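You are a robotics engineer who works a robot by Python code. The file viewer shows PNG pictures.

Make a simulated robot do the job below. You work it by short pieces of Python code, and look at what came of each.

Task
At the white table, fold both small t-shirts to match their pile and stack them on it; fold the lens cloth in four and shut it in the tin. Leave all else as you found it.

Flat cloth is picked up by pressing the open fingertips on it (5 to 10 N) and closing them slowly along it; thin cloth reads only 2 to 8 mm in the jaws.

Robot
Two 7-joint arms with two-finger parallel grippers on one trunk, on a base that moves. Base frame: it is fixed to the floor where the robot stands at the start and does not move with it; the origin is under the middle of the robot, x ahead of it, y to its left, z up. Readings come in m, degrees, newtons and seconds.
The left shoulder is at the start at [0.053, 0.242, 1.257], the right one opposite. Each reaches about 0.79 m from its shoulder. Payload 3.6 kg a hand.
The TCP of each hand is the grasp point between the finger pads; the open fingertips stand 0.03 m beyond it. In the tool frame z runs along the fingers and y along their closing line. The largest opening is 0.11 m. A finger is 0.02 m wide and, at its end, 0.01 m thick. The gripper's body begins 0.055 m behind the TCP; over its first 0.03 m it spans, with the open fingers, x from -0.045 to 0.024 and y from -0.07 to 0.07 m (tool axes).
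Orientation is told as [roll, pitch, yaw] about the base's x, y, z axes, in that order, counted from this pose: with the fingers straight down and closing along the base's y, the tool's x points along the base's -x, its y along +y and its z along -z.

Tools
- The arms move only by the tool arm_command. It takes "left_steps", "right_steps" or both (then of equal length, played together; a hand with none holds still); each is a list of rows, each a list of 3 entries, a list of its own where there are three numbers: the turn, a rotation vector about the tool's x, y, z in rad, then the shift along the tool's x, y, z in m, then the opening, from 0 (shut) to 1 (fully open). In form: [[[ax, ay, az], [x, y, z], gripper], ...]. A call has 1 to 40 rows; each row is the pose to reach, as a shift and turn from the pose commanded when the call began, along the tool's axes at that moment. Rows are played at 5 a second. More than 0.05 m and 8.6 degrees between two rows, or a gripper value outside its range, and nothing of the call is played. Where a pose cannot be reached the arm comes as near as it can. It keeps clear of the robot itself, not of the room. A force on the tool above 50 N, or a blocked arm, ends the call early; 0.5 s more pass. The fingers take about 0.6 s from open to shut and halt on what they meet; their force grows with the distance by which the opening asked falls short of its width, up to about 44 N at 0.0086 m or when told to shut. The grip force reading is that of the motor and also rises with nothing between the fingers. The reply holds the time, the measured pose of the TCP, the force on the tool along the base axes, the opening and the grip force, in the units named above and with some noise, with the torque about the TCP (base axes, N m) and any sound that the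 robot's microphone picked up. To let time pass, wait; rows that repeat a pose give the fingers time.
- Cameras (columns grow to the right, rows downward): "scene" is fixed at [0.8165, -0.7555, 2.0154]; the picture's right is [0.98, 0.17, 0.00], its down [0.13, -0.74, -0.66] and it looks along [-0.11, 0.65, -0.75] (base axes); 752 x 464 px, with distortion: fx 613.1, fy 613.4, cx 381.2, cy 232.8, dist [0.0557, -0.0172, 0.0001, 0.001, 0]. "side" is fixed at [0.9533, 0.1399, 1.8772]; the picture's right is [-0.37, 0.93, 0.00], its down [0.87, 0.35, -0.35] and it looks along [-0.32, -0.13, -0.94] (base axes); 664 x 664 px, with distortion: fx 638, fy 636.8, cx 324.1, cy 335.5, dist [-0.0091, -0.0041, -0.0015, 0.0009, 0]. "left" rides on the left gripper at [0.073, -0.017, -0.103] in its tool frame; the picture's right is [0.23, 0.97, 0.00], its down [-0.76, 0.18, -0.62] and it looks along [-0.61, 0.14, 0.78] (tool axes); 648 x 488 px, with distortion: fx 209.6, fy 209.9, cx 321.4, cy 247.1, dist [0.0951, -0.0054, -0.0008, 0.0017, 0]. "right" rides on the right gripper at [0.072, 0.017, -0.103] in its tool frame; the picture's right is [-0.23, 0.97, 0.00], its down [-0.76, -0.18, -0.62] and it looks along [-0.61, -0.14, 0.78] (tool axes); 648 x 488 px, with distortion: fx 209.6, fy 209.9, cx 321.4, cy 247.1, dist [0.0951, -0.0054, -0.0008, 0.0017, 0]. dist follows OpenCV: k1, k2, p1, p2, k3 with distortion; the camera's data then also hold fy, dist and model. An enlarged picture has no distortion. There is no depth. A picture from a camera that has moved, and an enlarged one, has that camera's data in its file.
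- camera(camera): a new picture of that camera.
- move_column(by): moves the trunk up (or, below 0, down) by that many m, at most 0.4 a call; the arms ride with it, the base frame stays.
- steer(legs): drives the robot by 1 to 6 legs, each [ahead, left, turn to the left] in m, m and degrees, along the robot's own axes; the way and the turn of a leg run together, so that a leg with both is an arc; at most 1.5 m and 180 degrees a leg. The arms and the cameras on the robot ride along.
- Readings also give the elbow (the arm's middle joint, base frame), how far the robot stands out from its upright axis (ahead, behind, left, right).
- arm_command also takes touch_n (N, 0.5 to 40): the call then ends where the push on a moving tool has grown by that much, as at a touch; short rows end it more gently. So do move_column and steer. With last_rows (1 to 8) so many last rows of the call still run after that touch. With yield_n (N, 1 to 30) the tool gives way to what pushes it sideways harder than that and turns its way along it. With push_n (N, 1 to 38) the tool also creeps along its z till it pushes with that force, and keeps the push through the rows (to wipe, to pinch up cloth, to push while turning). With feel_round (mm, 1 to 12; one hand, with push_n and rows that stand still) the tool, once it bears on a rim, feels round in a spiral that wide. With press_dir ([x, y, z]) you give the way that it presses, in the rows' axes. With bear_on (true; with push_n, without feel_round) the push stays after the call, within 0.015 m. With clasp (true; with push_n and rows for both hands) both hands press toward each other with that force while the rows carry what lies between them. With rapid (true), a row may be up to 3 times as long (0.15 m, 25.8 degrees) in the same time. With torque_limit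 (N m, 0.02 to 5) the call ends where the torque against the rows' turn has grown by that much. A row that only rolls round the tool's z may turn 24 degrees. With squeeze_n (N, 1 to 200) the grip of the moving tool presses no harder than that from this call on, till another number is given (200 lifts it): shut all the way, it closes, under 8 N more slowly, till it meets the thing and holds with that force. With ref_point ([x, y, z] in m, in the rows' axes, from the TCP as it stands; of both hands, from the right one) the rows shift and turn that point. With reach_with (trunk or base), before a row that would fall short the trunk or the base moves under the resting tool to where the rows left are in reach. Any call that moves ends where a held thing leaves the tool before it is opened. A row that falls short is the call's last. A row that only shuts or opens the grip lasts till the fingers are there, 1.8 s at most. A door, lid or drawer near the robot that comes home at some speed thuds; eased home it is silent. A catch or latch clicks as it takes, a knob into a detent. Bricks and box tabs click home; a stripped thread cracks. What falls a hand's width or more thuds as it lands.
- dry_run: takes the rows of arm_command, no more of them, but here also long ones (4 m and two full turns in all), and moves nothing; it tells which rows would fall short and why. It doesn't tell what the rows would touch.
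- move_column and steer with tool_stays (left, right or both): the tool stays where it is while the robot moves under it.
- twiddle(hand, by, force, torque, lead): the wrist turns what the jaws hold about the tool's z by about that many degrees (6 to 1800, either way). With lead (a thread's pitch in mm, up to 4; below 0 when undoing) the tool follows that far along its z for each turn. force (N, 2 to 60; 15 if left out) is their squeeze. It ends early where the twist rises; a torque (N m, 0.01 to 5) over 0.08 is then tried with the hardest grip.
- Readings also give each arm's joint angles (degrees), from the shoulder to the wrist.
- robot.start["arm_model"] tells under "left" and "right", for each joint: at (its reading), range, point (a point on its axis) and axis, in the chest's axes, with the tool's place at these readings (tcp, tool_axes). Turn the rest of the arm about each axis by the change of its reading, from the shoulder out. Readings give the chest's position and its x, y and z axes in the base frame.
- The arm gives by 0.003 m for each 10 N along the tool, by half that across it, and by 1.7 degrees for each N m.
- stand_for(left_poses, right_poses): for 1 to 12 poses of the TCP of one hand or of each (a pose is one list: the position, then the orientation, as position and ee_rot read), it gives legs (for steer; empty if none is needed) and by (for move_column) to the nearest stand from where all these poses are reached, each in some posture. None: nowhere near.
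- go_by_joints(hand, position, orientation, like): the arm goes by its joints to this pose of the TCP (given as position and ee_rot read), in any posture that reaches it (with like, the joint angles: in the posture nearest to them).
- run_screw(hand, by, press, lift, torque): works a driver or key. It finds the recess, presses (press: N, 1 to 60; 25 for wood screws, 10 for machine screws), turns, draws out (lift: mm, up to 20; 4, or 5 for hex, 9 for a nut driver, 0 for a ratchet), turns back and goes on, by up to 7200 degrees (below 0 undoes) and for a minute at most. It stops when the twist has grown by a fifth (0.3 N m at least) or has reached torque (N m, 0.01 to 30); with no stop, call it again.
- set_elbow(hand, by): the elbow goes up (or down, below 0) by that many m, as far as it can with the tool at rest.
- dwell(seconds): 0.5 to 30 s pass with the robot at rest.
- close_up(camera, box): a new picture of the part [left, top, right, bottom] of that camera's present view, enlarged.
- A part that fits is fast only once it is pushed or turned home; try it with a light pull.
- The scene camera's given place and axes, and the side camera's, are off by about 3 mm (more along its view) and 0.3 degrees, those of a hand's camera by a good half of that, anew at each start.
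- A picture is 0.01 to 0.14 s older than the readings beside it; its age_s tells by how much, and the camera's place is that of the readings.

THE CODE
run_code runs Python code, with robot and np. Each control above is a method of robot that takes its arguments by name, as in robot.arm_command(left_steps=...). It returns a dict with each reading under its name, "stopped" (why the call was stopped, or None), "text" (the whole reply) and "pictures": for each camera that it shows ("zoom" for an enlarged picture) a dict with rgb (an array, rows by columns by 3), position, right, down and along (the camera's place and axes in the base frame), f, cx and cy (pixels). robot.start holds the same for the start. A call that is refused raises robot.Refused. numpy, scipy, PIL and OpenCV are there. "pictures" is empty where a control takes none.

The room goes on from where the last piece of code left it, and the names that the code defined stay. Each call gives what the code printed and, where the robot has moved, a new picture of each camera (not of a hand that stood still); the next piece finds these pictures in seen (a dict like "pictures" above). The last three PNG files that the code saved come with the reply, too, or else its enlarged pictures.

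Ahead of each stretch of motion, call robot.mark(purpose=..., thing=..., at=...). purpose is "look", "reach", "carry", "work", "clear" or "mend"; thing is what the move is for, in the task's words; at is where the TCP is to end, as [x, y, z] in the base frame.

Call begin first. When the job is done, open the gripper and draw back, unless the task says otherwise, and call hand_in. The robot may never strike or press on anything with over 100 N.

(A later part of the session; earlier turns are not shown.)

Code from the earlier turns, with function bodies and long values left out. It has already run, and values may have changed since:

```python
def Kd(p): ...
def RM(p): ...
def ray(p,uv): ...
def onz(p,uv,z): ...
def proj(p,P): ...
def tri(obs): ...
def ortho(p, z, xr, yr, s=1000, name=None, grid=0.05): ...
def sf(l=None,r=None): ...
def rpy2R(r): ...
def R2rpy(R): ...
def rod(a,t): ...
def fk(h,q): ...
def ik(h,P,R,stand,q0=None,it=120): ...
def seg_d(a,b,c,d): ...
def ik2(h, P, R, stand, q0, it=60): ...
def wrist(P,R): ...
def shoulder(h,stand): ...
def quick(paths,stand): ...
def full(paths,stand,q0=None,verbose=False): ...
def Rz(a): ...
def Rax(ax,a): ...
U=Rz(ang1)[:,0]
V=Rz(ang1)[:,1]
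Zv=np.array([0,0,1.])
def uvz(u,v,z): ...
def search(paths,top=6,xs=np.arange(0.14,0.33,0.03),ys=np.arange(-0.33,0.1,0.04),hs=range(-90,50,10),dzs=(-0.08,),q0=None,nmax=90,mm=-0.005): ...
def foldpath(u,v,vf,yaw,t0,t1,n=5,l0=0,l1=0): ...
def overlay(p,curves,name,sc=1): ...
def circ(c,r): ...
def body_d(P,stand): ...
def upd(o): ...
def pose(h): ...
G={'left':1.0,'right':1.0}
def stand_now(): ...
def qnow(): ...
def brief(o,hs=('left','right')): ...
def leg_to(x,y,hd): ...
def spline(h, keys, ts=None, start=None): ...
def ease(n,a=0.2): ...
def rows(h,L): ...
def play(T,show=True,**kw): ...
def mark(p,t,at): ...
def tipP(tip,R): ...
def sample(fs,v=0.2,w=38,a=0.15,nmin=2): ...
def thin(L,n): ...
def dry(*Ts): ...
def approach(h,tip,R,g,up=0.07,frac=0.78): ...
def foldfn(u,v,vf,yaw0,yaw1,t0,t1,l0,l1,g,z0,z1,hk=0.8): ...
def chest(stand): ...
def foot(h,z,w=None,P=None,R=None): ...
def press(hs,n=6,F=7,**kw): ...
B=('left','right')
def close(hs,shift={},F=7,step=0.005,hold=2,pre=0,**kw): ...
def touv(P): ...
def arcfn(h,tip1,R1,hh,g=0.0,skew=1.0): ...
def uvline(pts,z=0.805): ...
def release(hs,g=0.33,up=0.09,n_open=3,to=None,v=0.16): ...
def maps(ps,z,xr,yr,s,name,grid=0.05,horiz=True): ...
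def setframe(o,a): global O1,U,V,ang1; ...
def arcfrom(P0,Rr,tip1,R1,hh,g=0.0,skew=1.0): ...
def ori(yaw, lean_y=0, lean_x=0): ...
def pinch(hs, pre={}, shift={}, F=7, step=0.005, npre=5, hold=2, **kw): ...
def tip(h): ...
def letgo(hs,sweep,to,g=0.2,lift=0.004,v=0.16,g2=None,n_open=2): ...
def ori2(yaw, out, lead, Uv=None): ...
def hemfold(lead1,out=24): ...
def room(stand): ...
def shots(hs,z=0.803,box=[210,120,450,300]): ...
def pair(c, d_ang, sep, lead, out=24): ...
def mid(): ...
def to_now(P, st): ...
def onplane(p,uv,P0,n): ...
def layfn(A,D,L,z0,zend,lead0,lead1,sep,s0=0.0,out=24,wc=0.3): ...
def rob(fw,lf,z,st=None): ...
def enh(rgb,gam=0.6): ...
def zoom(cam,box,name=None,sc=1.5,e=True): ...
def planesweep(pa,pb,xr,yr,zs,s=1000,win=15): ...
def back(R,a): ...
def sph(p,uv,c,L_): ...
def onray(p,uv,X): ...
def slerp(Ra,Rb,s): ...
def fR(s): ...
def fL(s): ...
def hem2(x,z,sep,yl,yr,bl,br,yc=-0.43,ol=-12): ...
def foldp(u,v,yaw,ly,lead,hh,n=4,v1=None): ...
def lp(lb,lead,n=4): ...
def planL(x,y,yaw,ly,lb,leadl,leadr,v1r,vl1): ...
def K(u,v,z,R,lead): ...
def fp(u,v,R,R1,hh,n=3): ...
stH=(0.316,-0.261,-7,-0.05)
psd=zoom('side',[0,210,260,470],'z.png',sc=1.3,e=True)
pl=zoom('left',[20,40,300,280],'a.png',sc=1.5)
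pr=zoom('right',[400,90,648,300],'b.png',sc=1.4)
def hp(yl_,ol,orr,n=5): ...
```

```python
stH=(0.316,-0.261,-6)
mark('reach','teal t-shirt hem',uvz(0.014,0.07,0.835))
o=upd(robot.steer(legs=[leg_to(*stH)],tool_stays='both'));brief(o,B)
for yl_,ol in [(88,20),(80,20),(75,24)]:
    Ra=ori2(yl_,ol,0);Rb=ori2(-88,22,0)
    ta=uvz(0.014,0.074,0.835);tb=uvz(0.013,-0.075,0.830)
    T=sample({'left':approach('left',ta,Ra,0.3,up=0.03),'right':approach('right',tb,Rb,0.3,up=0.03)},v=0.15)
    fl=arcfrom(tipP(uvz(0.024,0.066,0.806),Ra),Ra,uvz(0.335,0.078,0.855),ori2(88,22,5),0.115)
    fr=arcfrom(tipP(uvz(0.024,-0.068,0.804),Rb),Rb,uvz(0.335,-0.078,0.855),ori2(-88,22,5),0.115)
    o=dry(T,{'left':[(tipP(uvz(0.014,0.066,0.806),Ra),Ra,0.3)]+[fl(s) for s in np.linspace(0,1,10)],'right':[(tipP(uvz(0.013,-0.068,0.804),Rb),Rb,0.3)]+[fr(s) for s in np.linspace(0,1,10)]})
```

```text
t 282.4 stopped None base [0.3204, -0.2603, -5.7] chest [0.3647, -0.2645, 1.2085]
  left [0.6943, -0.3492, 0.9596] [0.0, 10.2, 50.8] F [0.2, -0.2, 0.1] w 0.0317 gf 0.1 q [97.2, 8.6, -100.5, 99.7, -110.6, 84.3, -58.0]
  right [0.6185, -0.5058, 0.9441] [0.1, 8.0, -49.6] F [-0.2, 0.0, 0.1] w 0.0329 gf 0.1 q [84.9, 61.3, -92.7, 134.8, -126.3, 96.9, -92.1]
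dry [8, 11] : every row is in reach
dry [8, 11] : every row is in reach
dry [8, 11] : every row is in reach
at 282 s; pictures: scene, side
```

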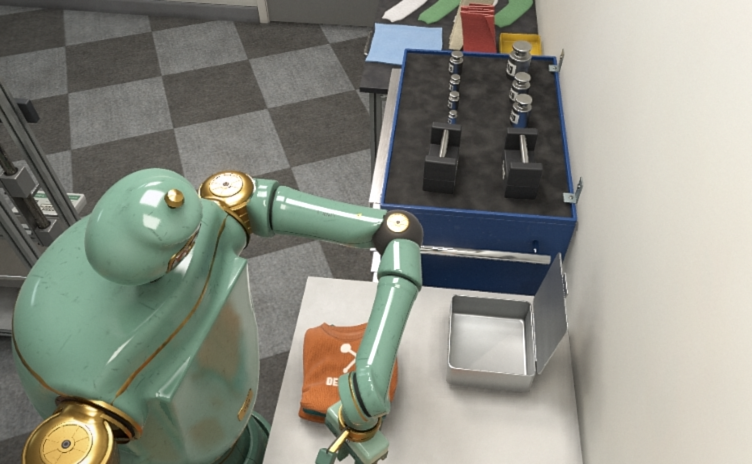

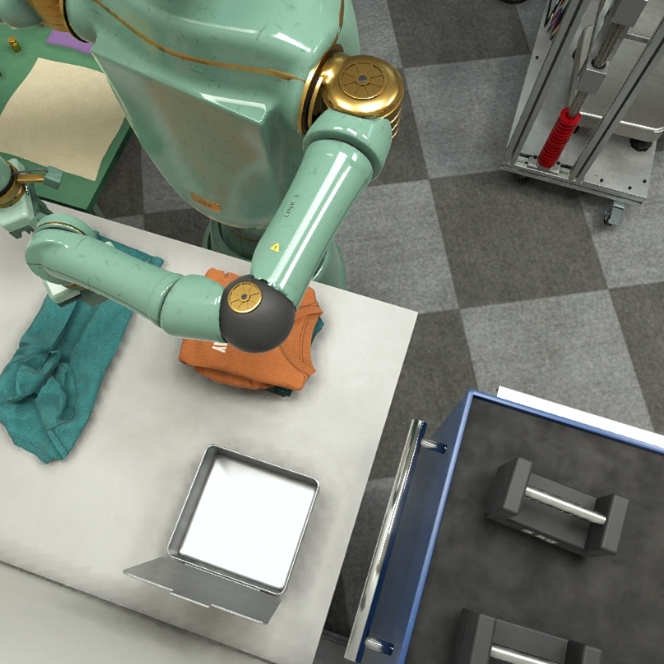

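```python
Ra=ori2(88,20,0);Rb=ori2(-88,20,0)
ta=uvz(0.013,0.075,0.832);tb=uvz(0.012,-0.077,0.826)
T=sample({'left':approach('left',ta,Ra,0.3,up=0.03),'right':approach('right',tb,Rb,0.3,up=0.03)},v=0.15)
o=play(T);shots(B,z=0.806)
```

```text
t 284.4 stopped None base [0.3204, -0.2603, -5.7] chest [0.3649, -0.2647, 1.2085]
  left [0.5678, -0.3444, 0.8601] [0.0, 20.0, 87.9] F [-0.1, -0.3, 0.0] w 0.0317 gf 0.1 q [75.9, 10.9, -107.5, 121.7, -152.2, 78.8, 9.6]
  right [0.5719, -0.5169, 0.8538] [-0.1, 19.8, -88.1] F [0.0, -0.1, 0.2] w 0.0329 gf 0.0 q [60.9, 73.6, -91.9, 134.9, -130.1, 65.3, -53.8]
  > left joints allow a turn about the tool's z of: [70.0, -180.0]
  > right joints allow a turn about the tool's z of: [230.0, -120.0]
at 284 s; pictures: scene, right, left, side, left.png, right.png
```

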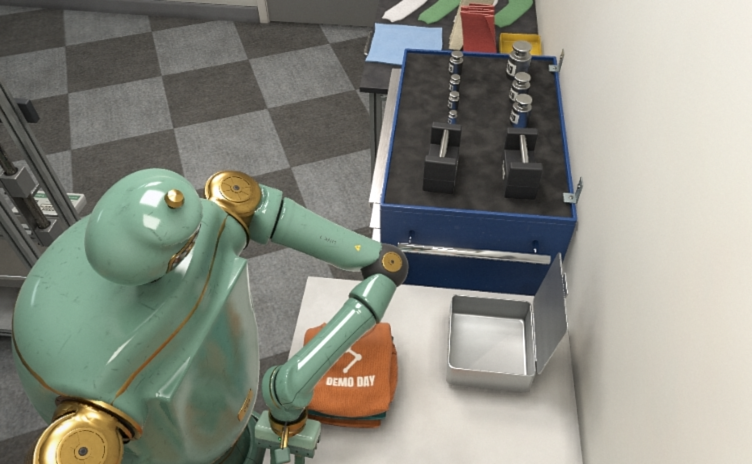

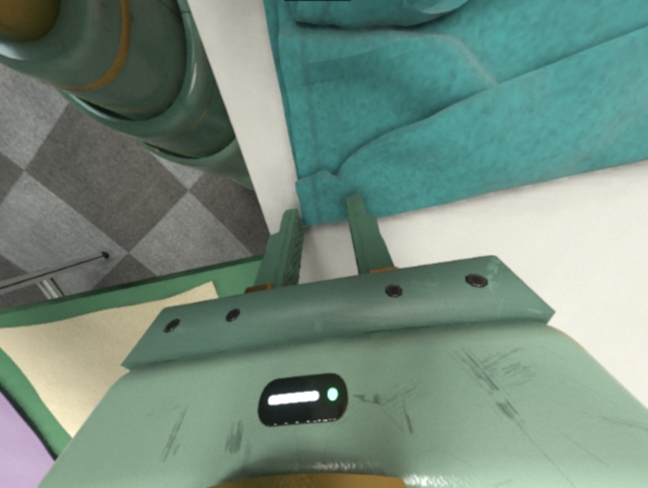

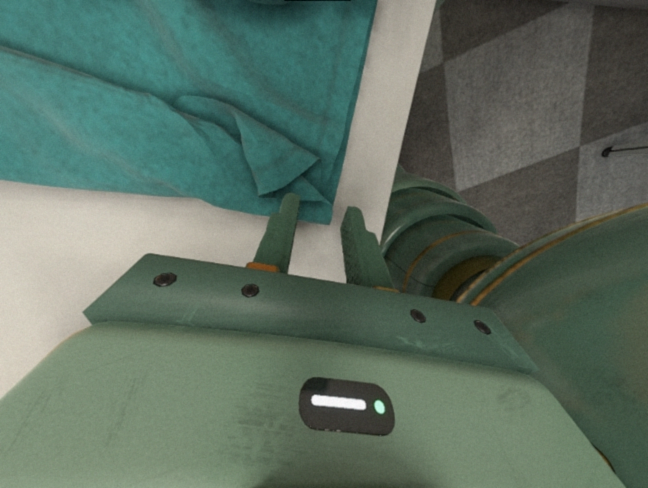

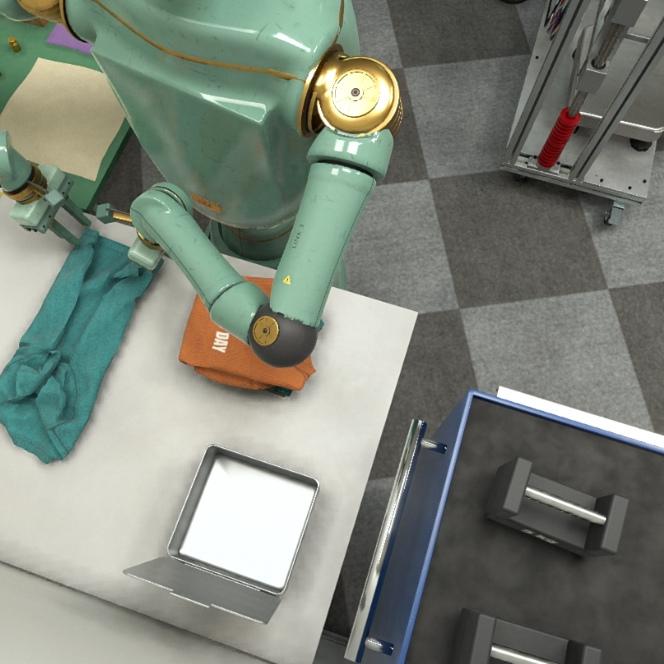

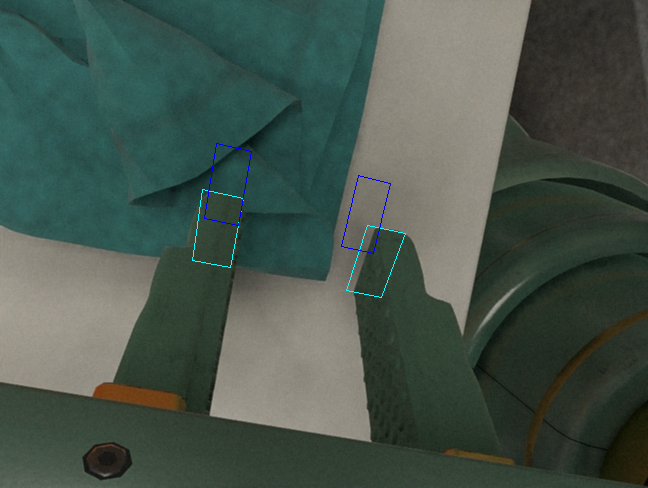

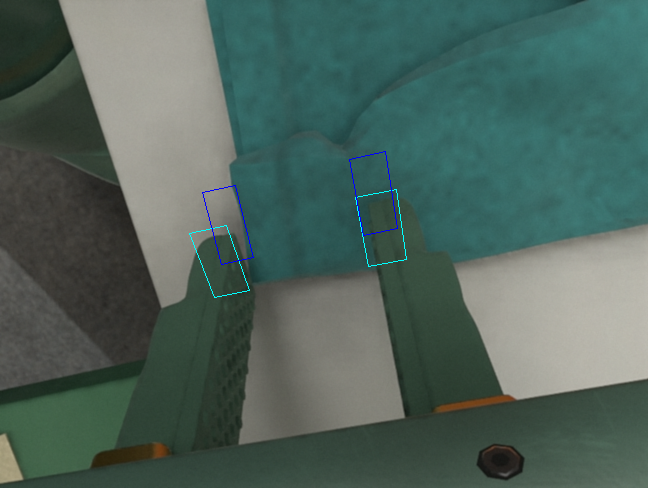

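```python
mark('work','teal t-shirt hem',uvz(0.024,0.072,0.835))
o=pinch(B,pre={'left':0.008*V+0.005*U,'right':0.0*U},shift={'left':0.011*U,'right':0.011*U},F=7.5,npre=9,step=0.005)
for h in B: zoom(h,[210,120,450,300],h+'.png',sc=1,e=False);print(tip(h),touv(tip(h)))
```

```text
t 288.3 stopped None base [0.3204, -0.2603, -5.7] chest [0.3641, -0.2644, 1.2085]
  left [0.5818, -0.3461, 0.8351] [0.2, 20.0, 87.9] F [-1.4, -0.3, 6.2] w 0.0014 gf 43.8 q [73.5, 11.6, -108.4, 116.6, -151.4, 74.6, 6.7]
  right [0.5819, -0.507, 0.8323] [-0.2, 20.0, -87.9] F [-1.5, -0.3, 7.1] w 0.0058 gf 5.2 q [59.1, 69.2, -92.3, 130.5, -131.5, 63.9, -52.9]
  > left joints allow a turn about the tool's z of: [260.0, -180.0]
  > right joints allow a turn about the tool's z of: [270.0, -140.0]
[ 0.5813 -0.3563  0.8069] [0.0269 0.0728]
[ 0.5814 -0.4968  0.8041] [ 0.0221 -0.0676]
at 288 s; pictures: scene, right, left, side, left.png, right.png
```

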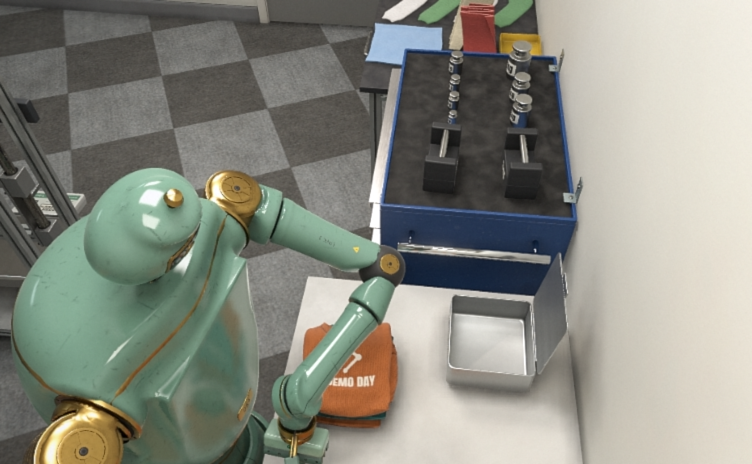

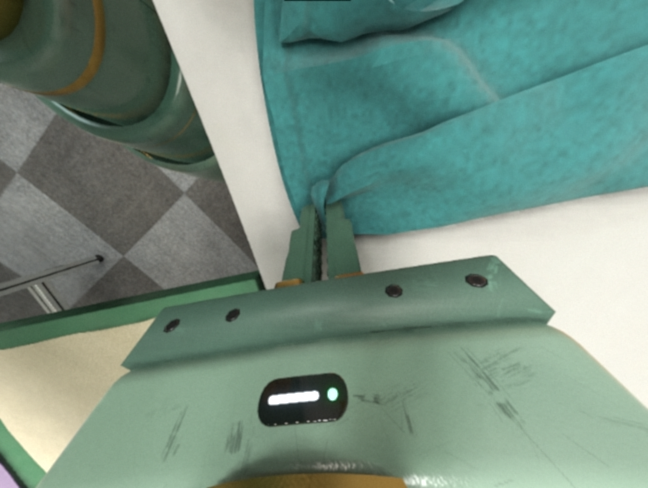

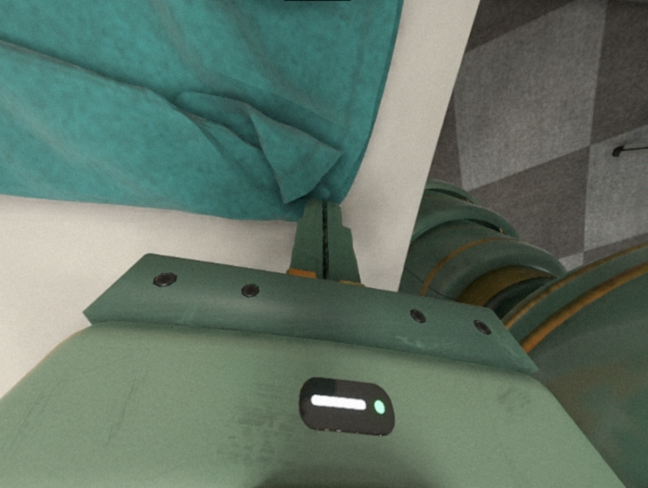

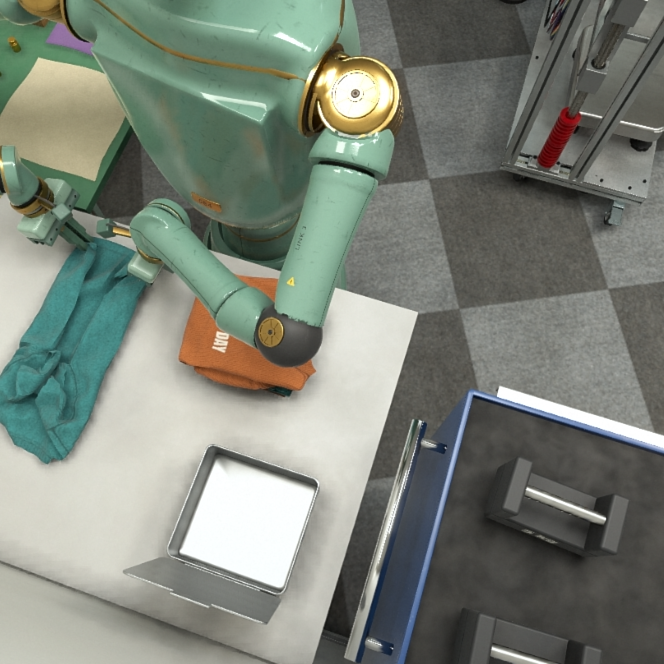

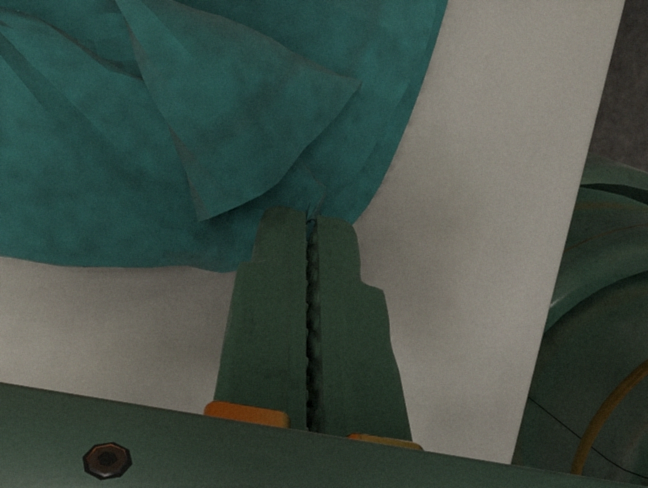

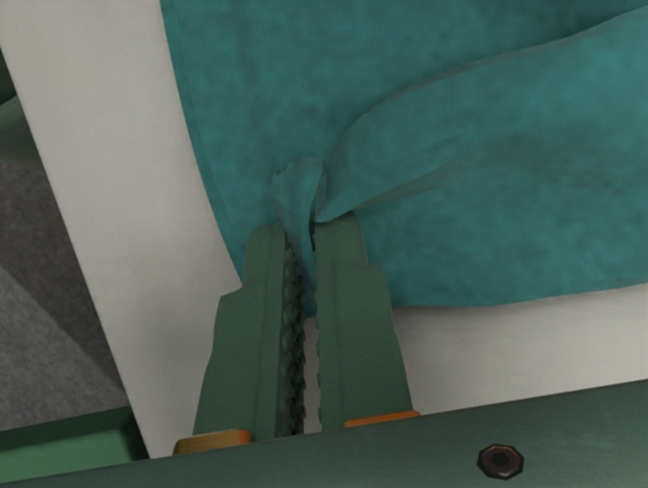

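```python
Pl,Rl=pose('left');Pr,Rr=pose('right')
FL=arcfrom(Pl,Rl,uvz(0.338,0.076,0.858),ori2(90,21,5),0.112);FR=arcfrom(Pr,Rr,uvz(0.335,-0.070,0.858),ori2(-88,21,5),0.112)
T=sample({'left':lambda s:FL(0.3*s),'right':lambda s:FR(0.3*s)},v=0.12)
mark('work','teal t-shirt hem-up fold',FL(1)[0])
o=play(T)
```

```text
t 290.2 stopped None base [0.3204, -0.2603, -5.7] chest [0.3651, -0.2643, 1.2084]
  left [0.6595, -0.342, 0.9356] [1.4, 20.2, 88.9] F [0.5, -0.3, 0.0] w 0.0013 gf 44.2 q [86.2, 17.0, -96.8, 115.5, -129.9, 77.7, -6.9]
  right [0.6589, -0.5062, 0.9342] [-1.4, 20.4, -88.7] F [-0.1, 0.2, 0.3] w 0.0058 gf 5.2 q [74.4, 65.2, -82.8, 126.0, -115.4, 81.9, -62.9]
  > left joints allow a turn about the tool's z of: [190.0, -210.0]
  > right joints allow a turn about the tool's z of: [270.0, -110.0]
at 290 s; pictures: scene, right, left, side
```

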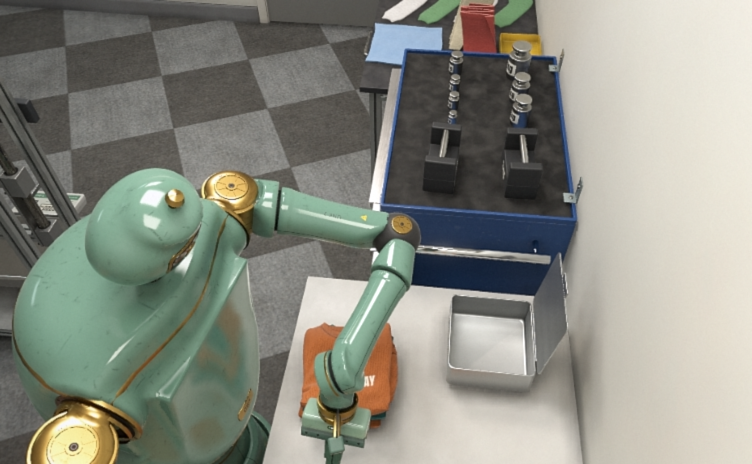

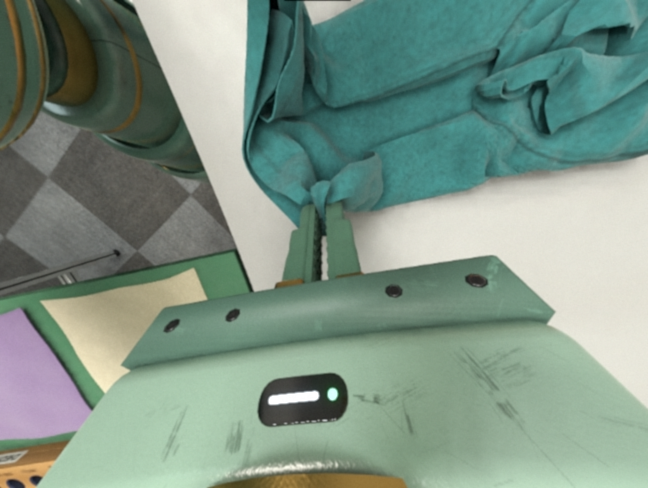

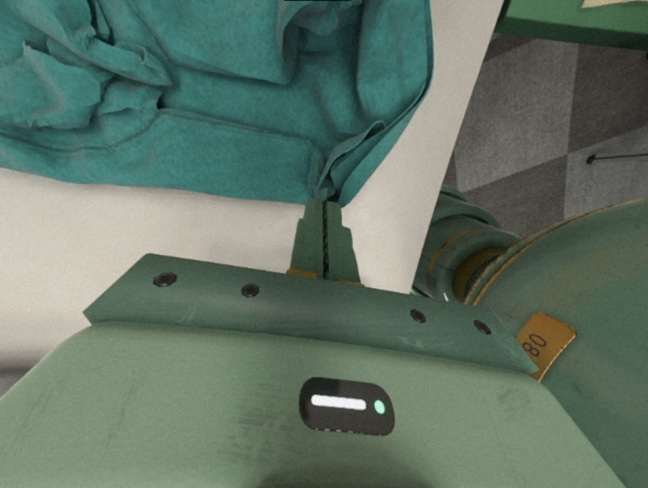

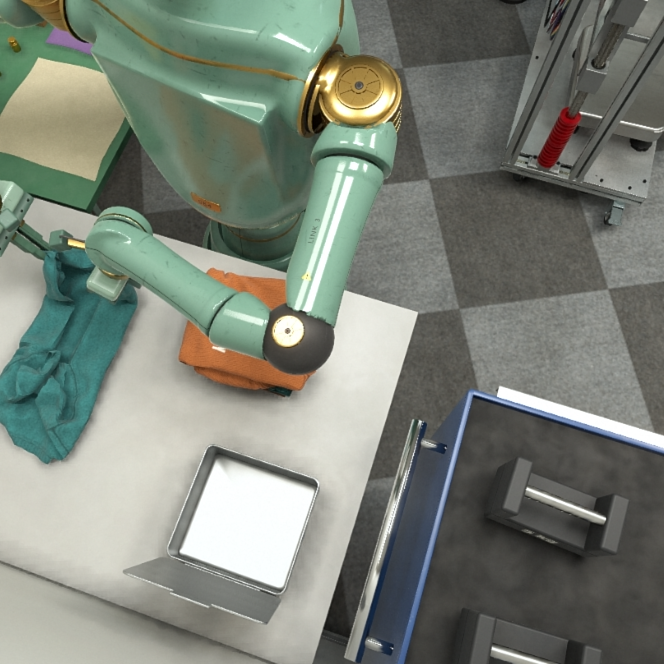

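```python
def ext(F,dv):
    def f(s):
        P,R,g=F(0.3+0.7*s);return P+V*dv*min(1,s*2.5),R,g
    return f
T=sample({'left':ext(FL,0.004),'right':ext(FR,-0.010)},v=0.15)
o=dry(T)
if 'every row' in o['text']:
    o=play(T)
    psd=zoom('side',[0,250,220,470],'z.png',sc=1.3,e=True)
```

```text
dry [11] : every row is in reach
t 293.0 stopped None base [0.3204, -0.2603, -5.7] chest [0.3652, -0.2641, 1.2085]
  left [0.8941, -0.3265, 0.8848] [5.3, 21.1, 92.0] F [0.5, -0.4, 0.0] w 0.0013 gf 43.5 q [82.9, 5.0, -92.3, 49.1, -101.9, 76.8, -65.5]
  right [0.8977, -0.5078, 0.8849] [-5.6, 21.0, -89.7] F [-0.1, 0.0, 0.4] w 0.0058 gf 5.1 q [81.5, 22.5, -85.9, 44.2, -105.0, 94.0, -107.7]
  > left joints allow a turn about the tool's z of: [100.0, -240.0]
  > right joints allow a turn about the tool's z of: [280.0, -60.0]
at 293 s; pictures: scene, right, left, side, z.png
```

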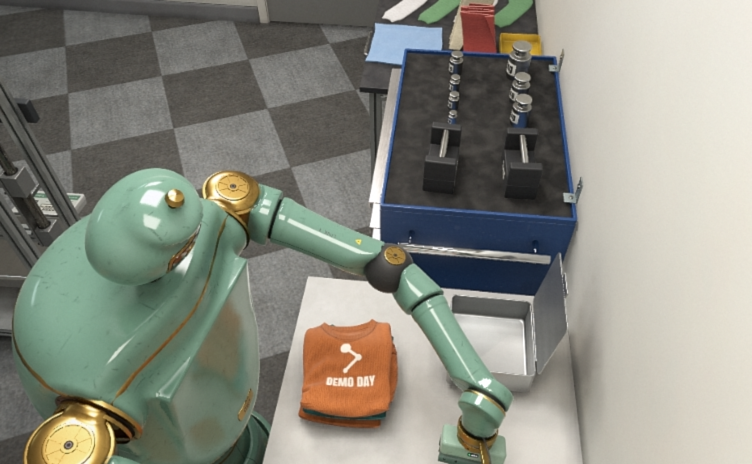

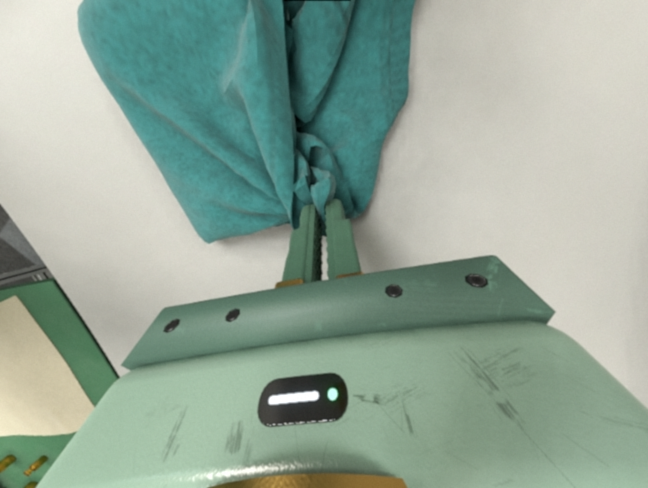

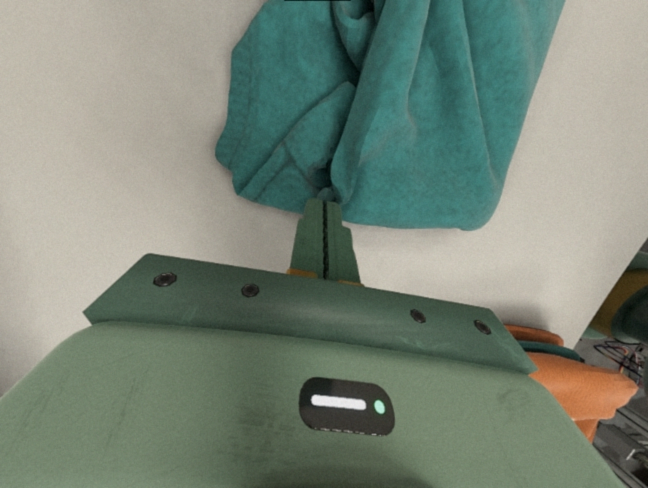

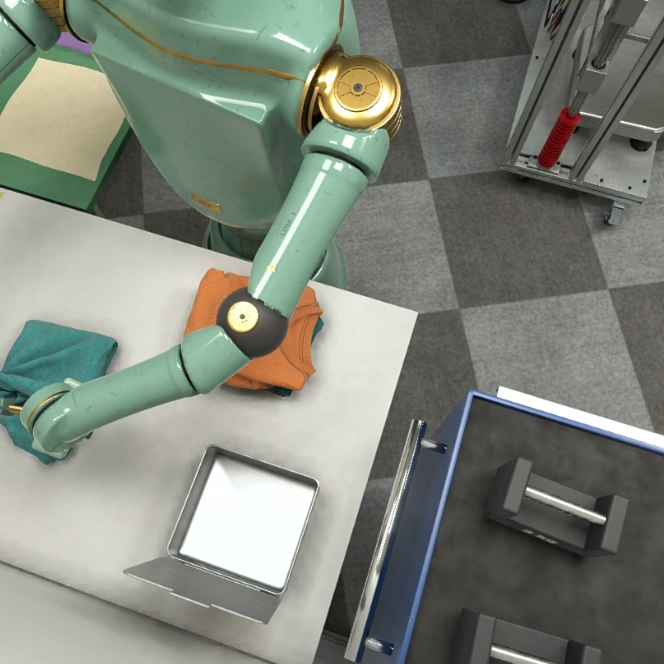

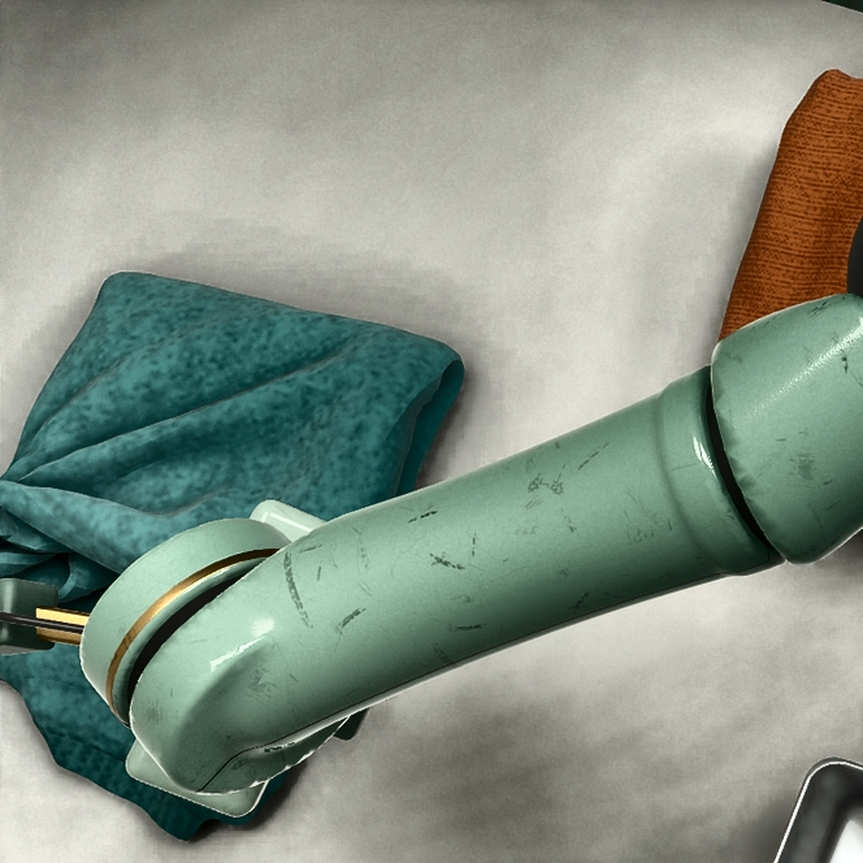

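```python
for px in [(115,272),(280,305),(455,350),(462,372),(415,490),(175,838),(58,768)]:
    X=onz(psd,np.array(px)/1.3,0.815);print(px,X.round(3),touv(X))
print(tri([(psd,np.array((112,275))/1.3),(seen['right'],(208,241))]),tri([(psd,np.array((458,356))/1.3),(seen['left'],(487,226))]))
maps([psd,seen['left'],seen['right']],0.82,(0.68,1.02),(-0.58,-0.27),1700,'m.png')
pl=zoom('left',[200,0,520,240],'a.png',sc=1.4)
pr=zoom('right',[130,20,450,260],'b.png',sc=1.4)
```

```text
(115, 272) [ 0.757 -0.512  0.815] [ 0.1966 -0.0892]
(280, 305) [ 0.742 -0.434  0.815] [ 0.1852 -0.0101]
(455, 350) [ 0.732 -0.349  0.815] [0.1776 0.0752]
(462, 372) [ 0.74  -0.341  0.815] [0.1861 0.0829]
(415, 490) [ 0.797 -0.333  0.815] [0.2435 0.0882]
(175, 838) [ 0.971 -0.353  0.815] [0.4166 0.0625]
(58, 768) [ 0.964 -0.415  0.815] [0.4073 0.0009]
(array([ 0.757 , -0.5172,  0.8077]), [0.0, 0.0]) (array([ 0.7337, -0.3454,  0.8306]), [0.0066, 0.0066])
at 293 s; pictures: m.png, a.png, b.png
```

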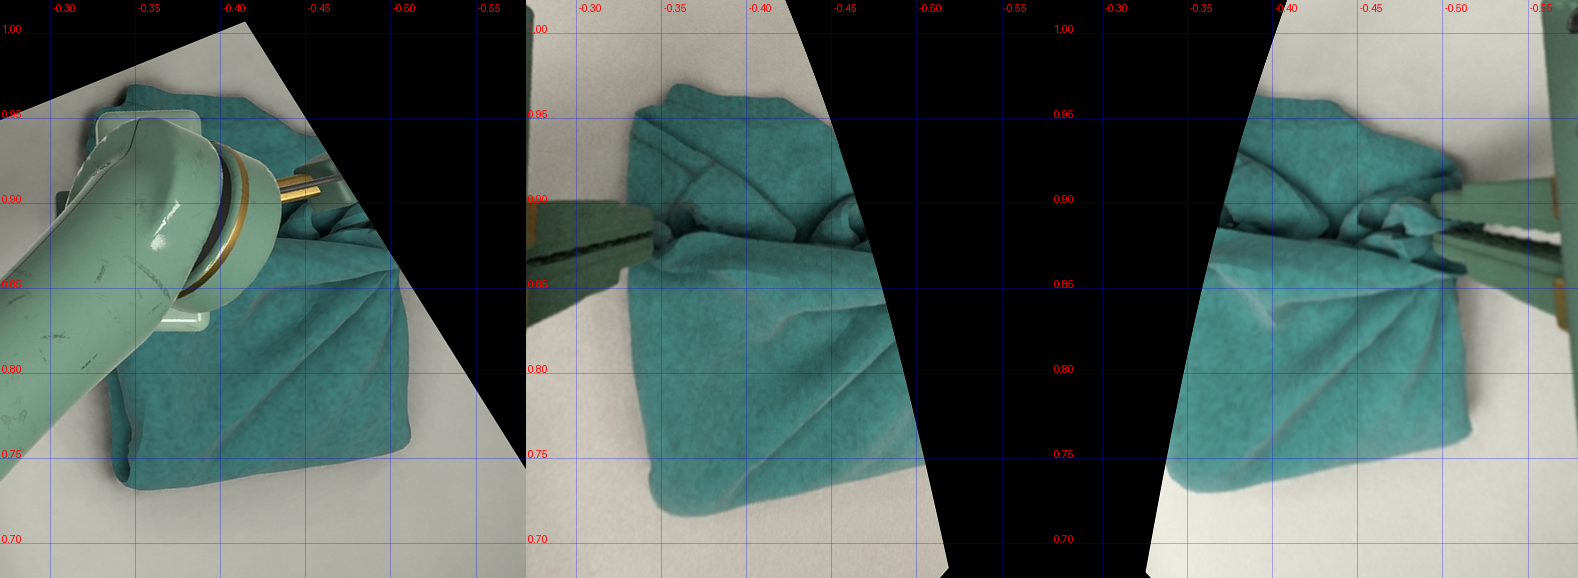

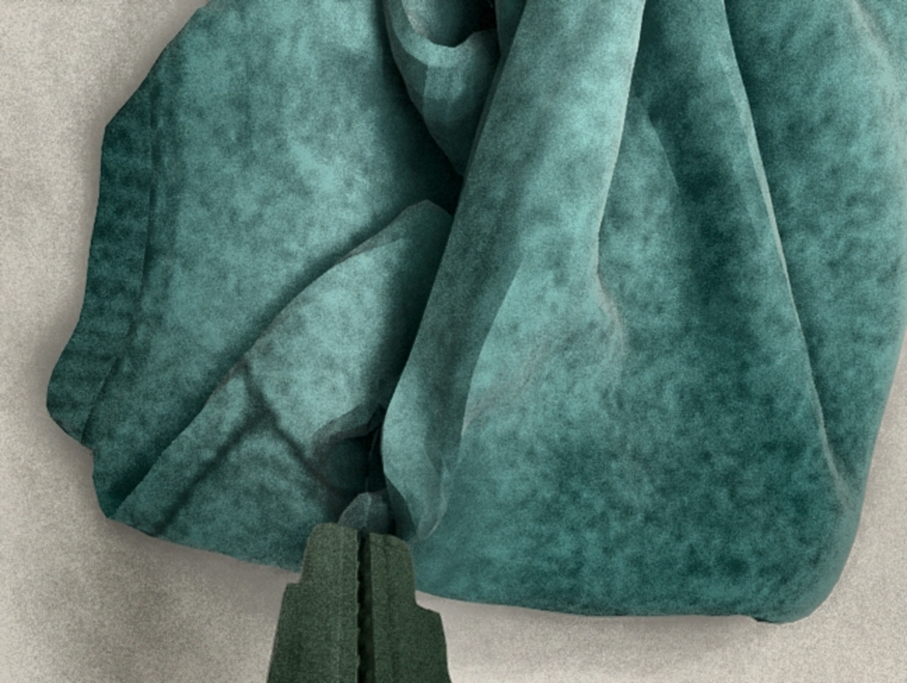

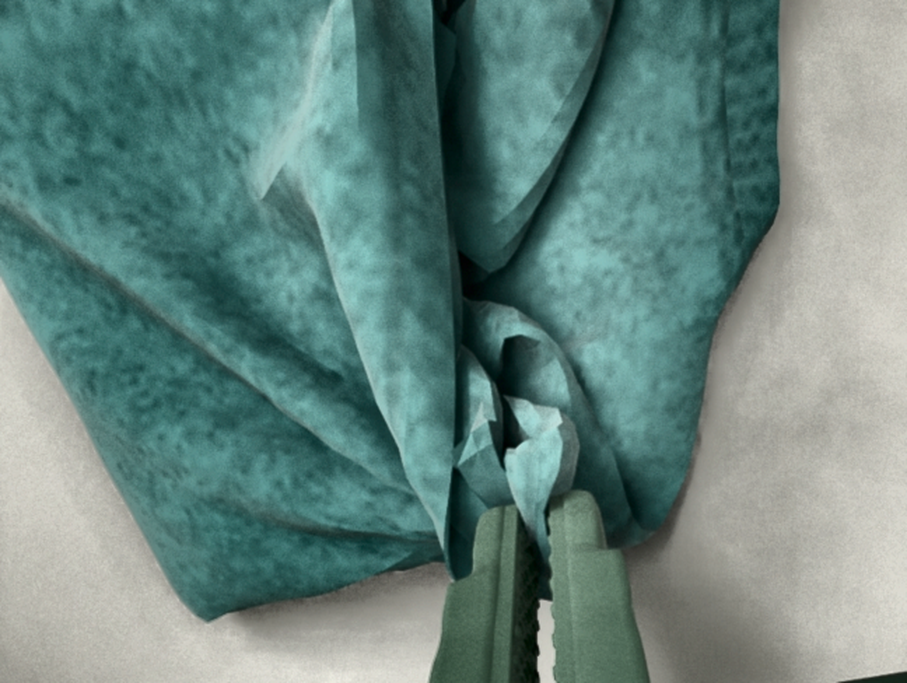

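```python
Pl,Rl=pose('left');Pr,Rr=pose('right')
fs={'left':spline('left',[(Pl+0.014*U-0.003*Zv,Rl,0),(Pl+0.02*U-0.016*Zv-0.002*V,Rl,0)],[0.5,1]),
    'right':spline('right',[(Pr-0.012*U-0.006*Zv,Rr,0),(Pr-0.02*U-0.014*Zv+0.002*V,Rr,0)],[0.5,1])}
T=sample(fs,v=0.05)
o=dry(T)
if 'every row' in o['text']:
    o=play(T)
    psd=zoom('side',[0,250,220,470],'z.png',sc=1.3,e=True)
```

```text
dry [3] : every row is in reach
t 294.2 stopped None base [0.3204, -0.2603, -5.7] chest [0.3652, -0.2642, 1.2085]
  left [0.9142, -0.328, 0.869] [5.7, 21.3, 92.1] F [-0.3, -0.4, 0.1] w 0.0013 gf 44.3 q [81.3, -2.7, -91.6, 31.3, -99.0, 78.9, -77.4]
  right [0.8777, -0.507, 0.8708] [-5.4, 21.0, -89.7] F [0.2, -0.1, 0.7] w 0.0058 gf 4.8 q [79.0, 27.1, -85.3, 53.6, -105.7, 90.5, -101.9]
  > left joints allow a turn about the tool's z of: [90.0, -250.0]
  > right joints allow a turn about the tool's z of: [280.0, -70.0]
at 294 s; pictures: scene, right, left, side, z.png
```

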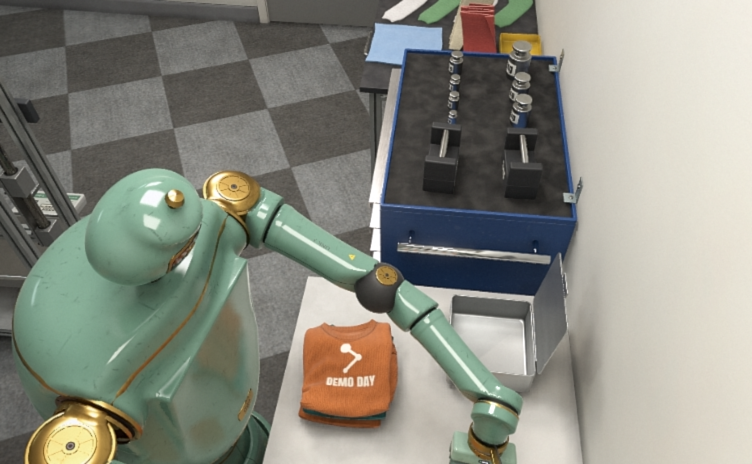

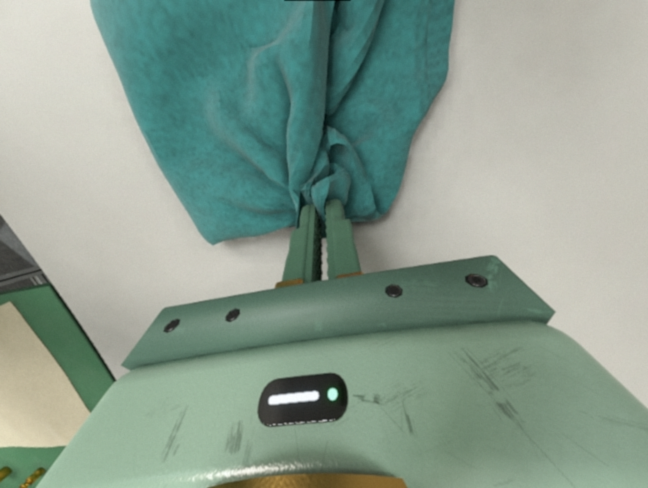

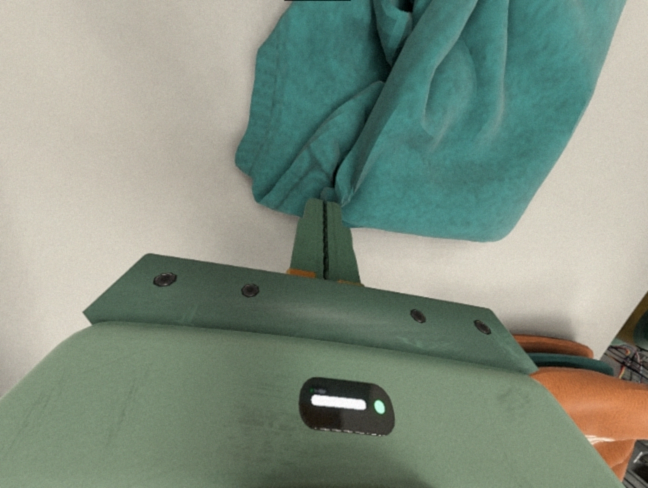

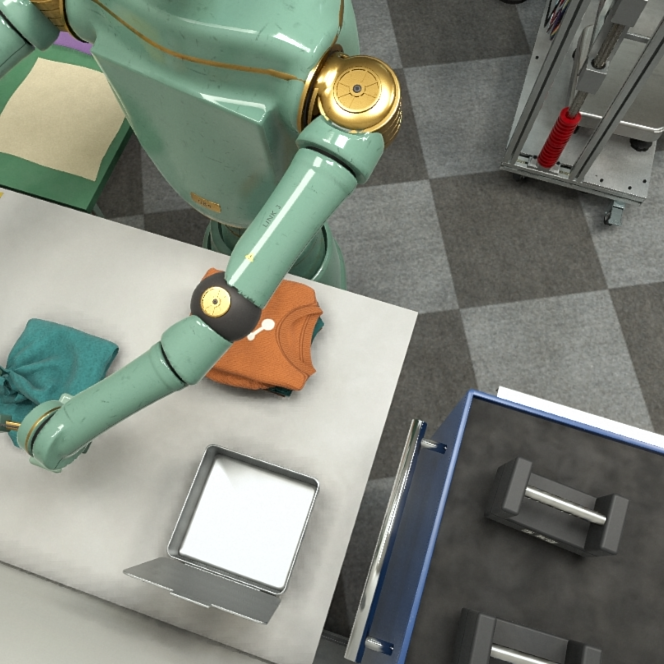

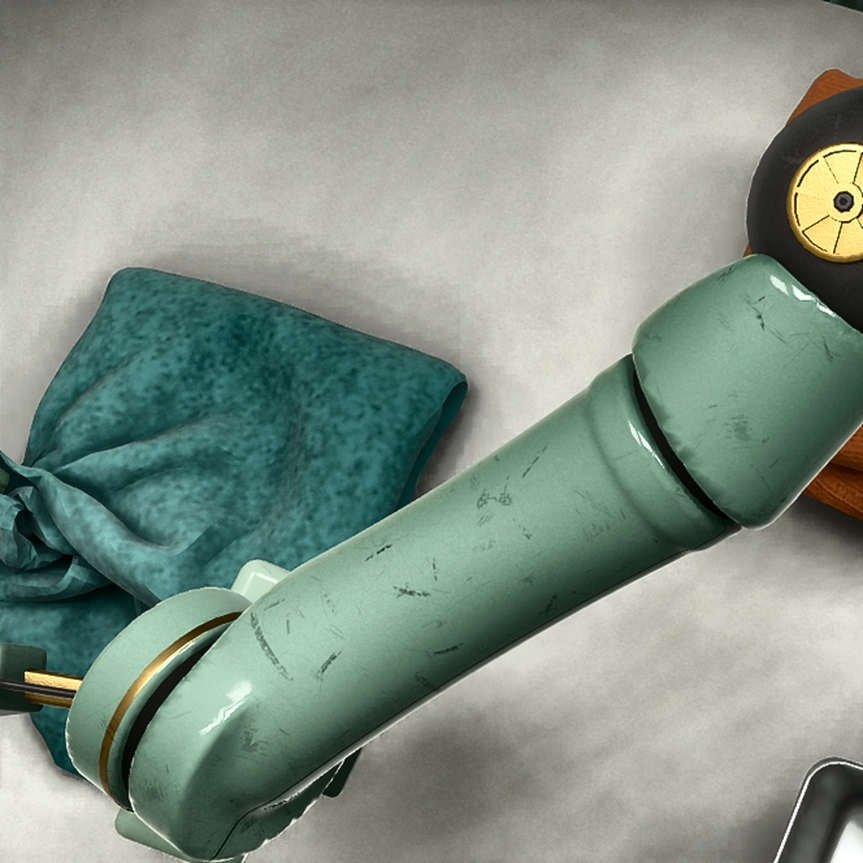

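```python
Pl,Rl=pose('left');Pr,Rr=pose('right')
dl=-0.002*Zv;dr=0.016*U-0.002*Zv
T={'left':[(Pl,Rl,0),(Pl+dl,Rl,0),(Pl+dl,Rl,0.1),(Pl+dl,Rl,0.2),(Pl+dl,Rl,0.22)],'right':[(Pr+dr*0.5,Rr,0),(Pr+dr,Rr,0),(Pr+dr,Rr,0.12),(Pr+dr,Rr,0.22),(Pr+dr,Rr,0.24)]}
G0=dict(G);G['left']=0.22;G['right']=0.24
a=tip('left')+dl;b=tip('right')+dr
Ra=ori2(92,24,0);Rb=ori2(-88,24,0);Ra1=ori2(92,22,0);Rb1=ori2(-88,22,0)
ta=uvz(0.285,0.066,0.905);tb=uvz(0.28,-0.066,0.905)
fs={'left':spline('left',[(tipP(a+0.008*U+0.005*V+0.016*Zv,Ra1),Ra1,0.22),(tipP(a+0.0*U+0.006*V+0.05*Zv,Ra),Ra,0.25),(tipP(ta,Ra),Ra,0.35)],[0.25,0.55,1],start=(Pl+dl,Rl)),
    'right':spline('right',[(tipP(b+0.012*U-0.005*V+0.016*Zv,Rb1),Rb1,0.24),(tipP(b+0.006*U-0.006*V+0.05*Zv,Rb),Rb,0.25),(tipP(tb,Rb),Rb,0.35)],[0.25,0.55,1],start=(Pr+dr,Rr))}
G.update(G0)
T2=sample(fs,v=0.12,a=0.25)
T={h:T[h]+T2[h] for h in B}
o=dry(T)
if 'every row' in o['text']:
    mark('clear','teal t-shirt',tipP(ta,Ra))
    o=play(T)
    psd=zoom('side',[0,270,200,470],'z.png',sc=1.3,e=True)
```

```text
dry [12] : every row is in reach
t 302.2 stopped None base [0.3204, -0.2603, -5.7] chest [0.3653, -0.2641, 1.2084]
  left [0.8389, -0.3419, 0.9322] [-0.4, 23.8, 92.3] F [0.3, -0.3, 0.1] w 0.0373 gf 0.1 q [87.0, 14.8, -93.3, 79.6, -111.0, 70.0, -38.0]
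  right [0.8398, -0.4976, 0.9325] [-0.2, 23.6, -88.3] F [0.0, 0.0, 0.2] w 0.0376 gf 0.1 q [80.9, 40.3, -82.0, 80.3, -106.6, 87.2, -87.2]
  > left joints allow a turn about the tool's z of: [130.0, -240.0]
  > right joints allow a turn about the tool's z of: [280.0, -80.0]
at 302 s; pictures: scene, right, left, side, z.png
```

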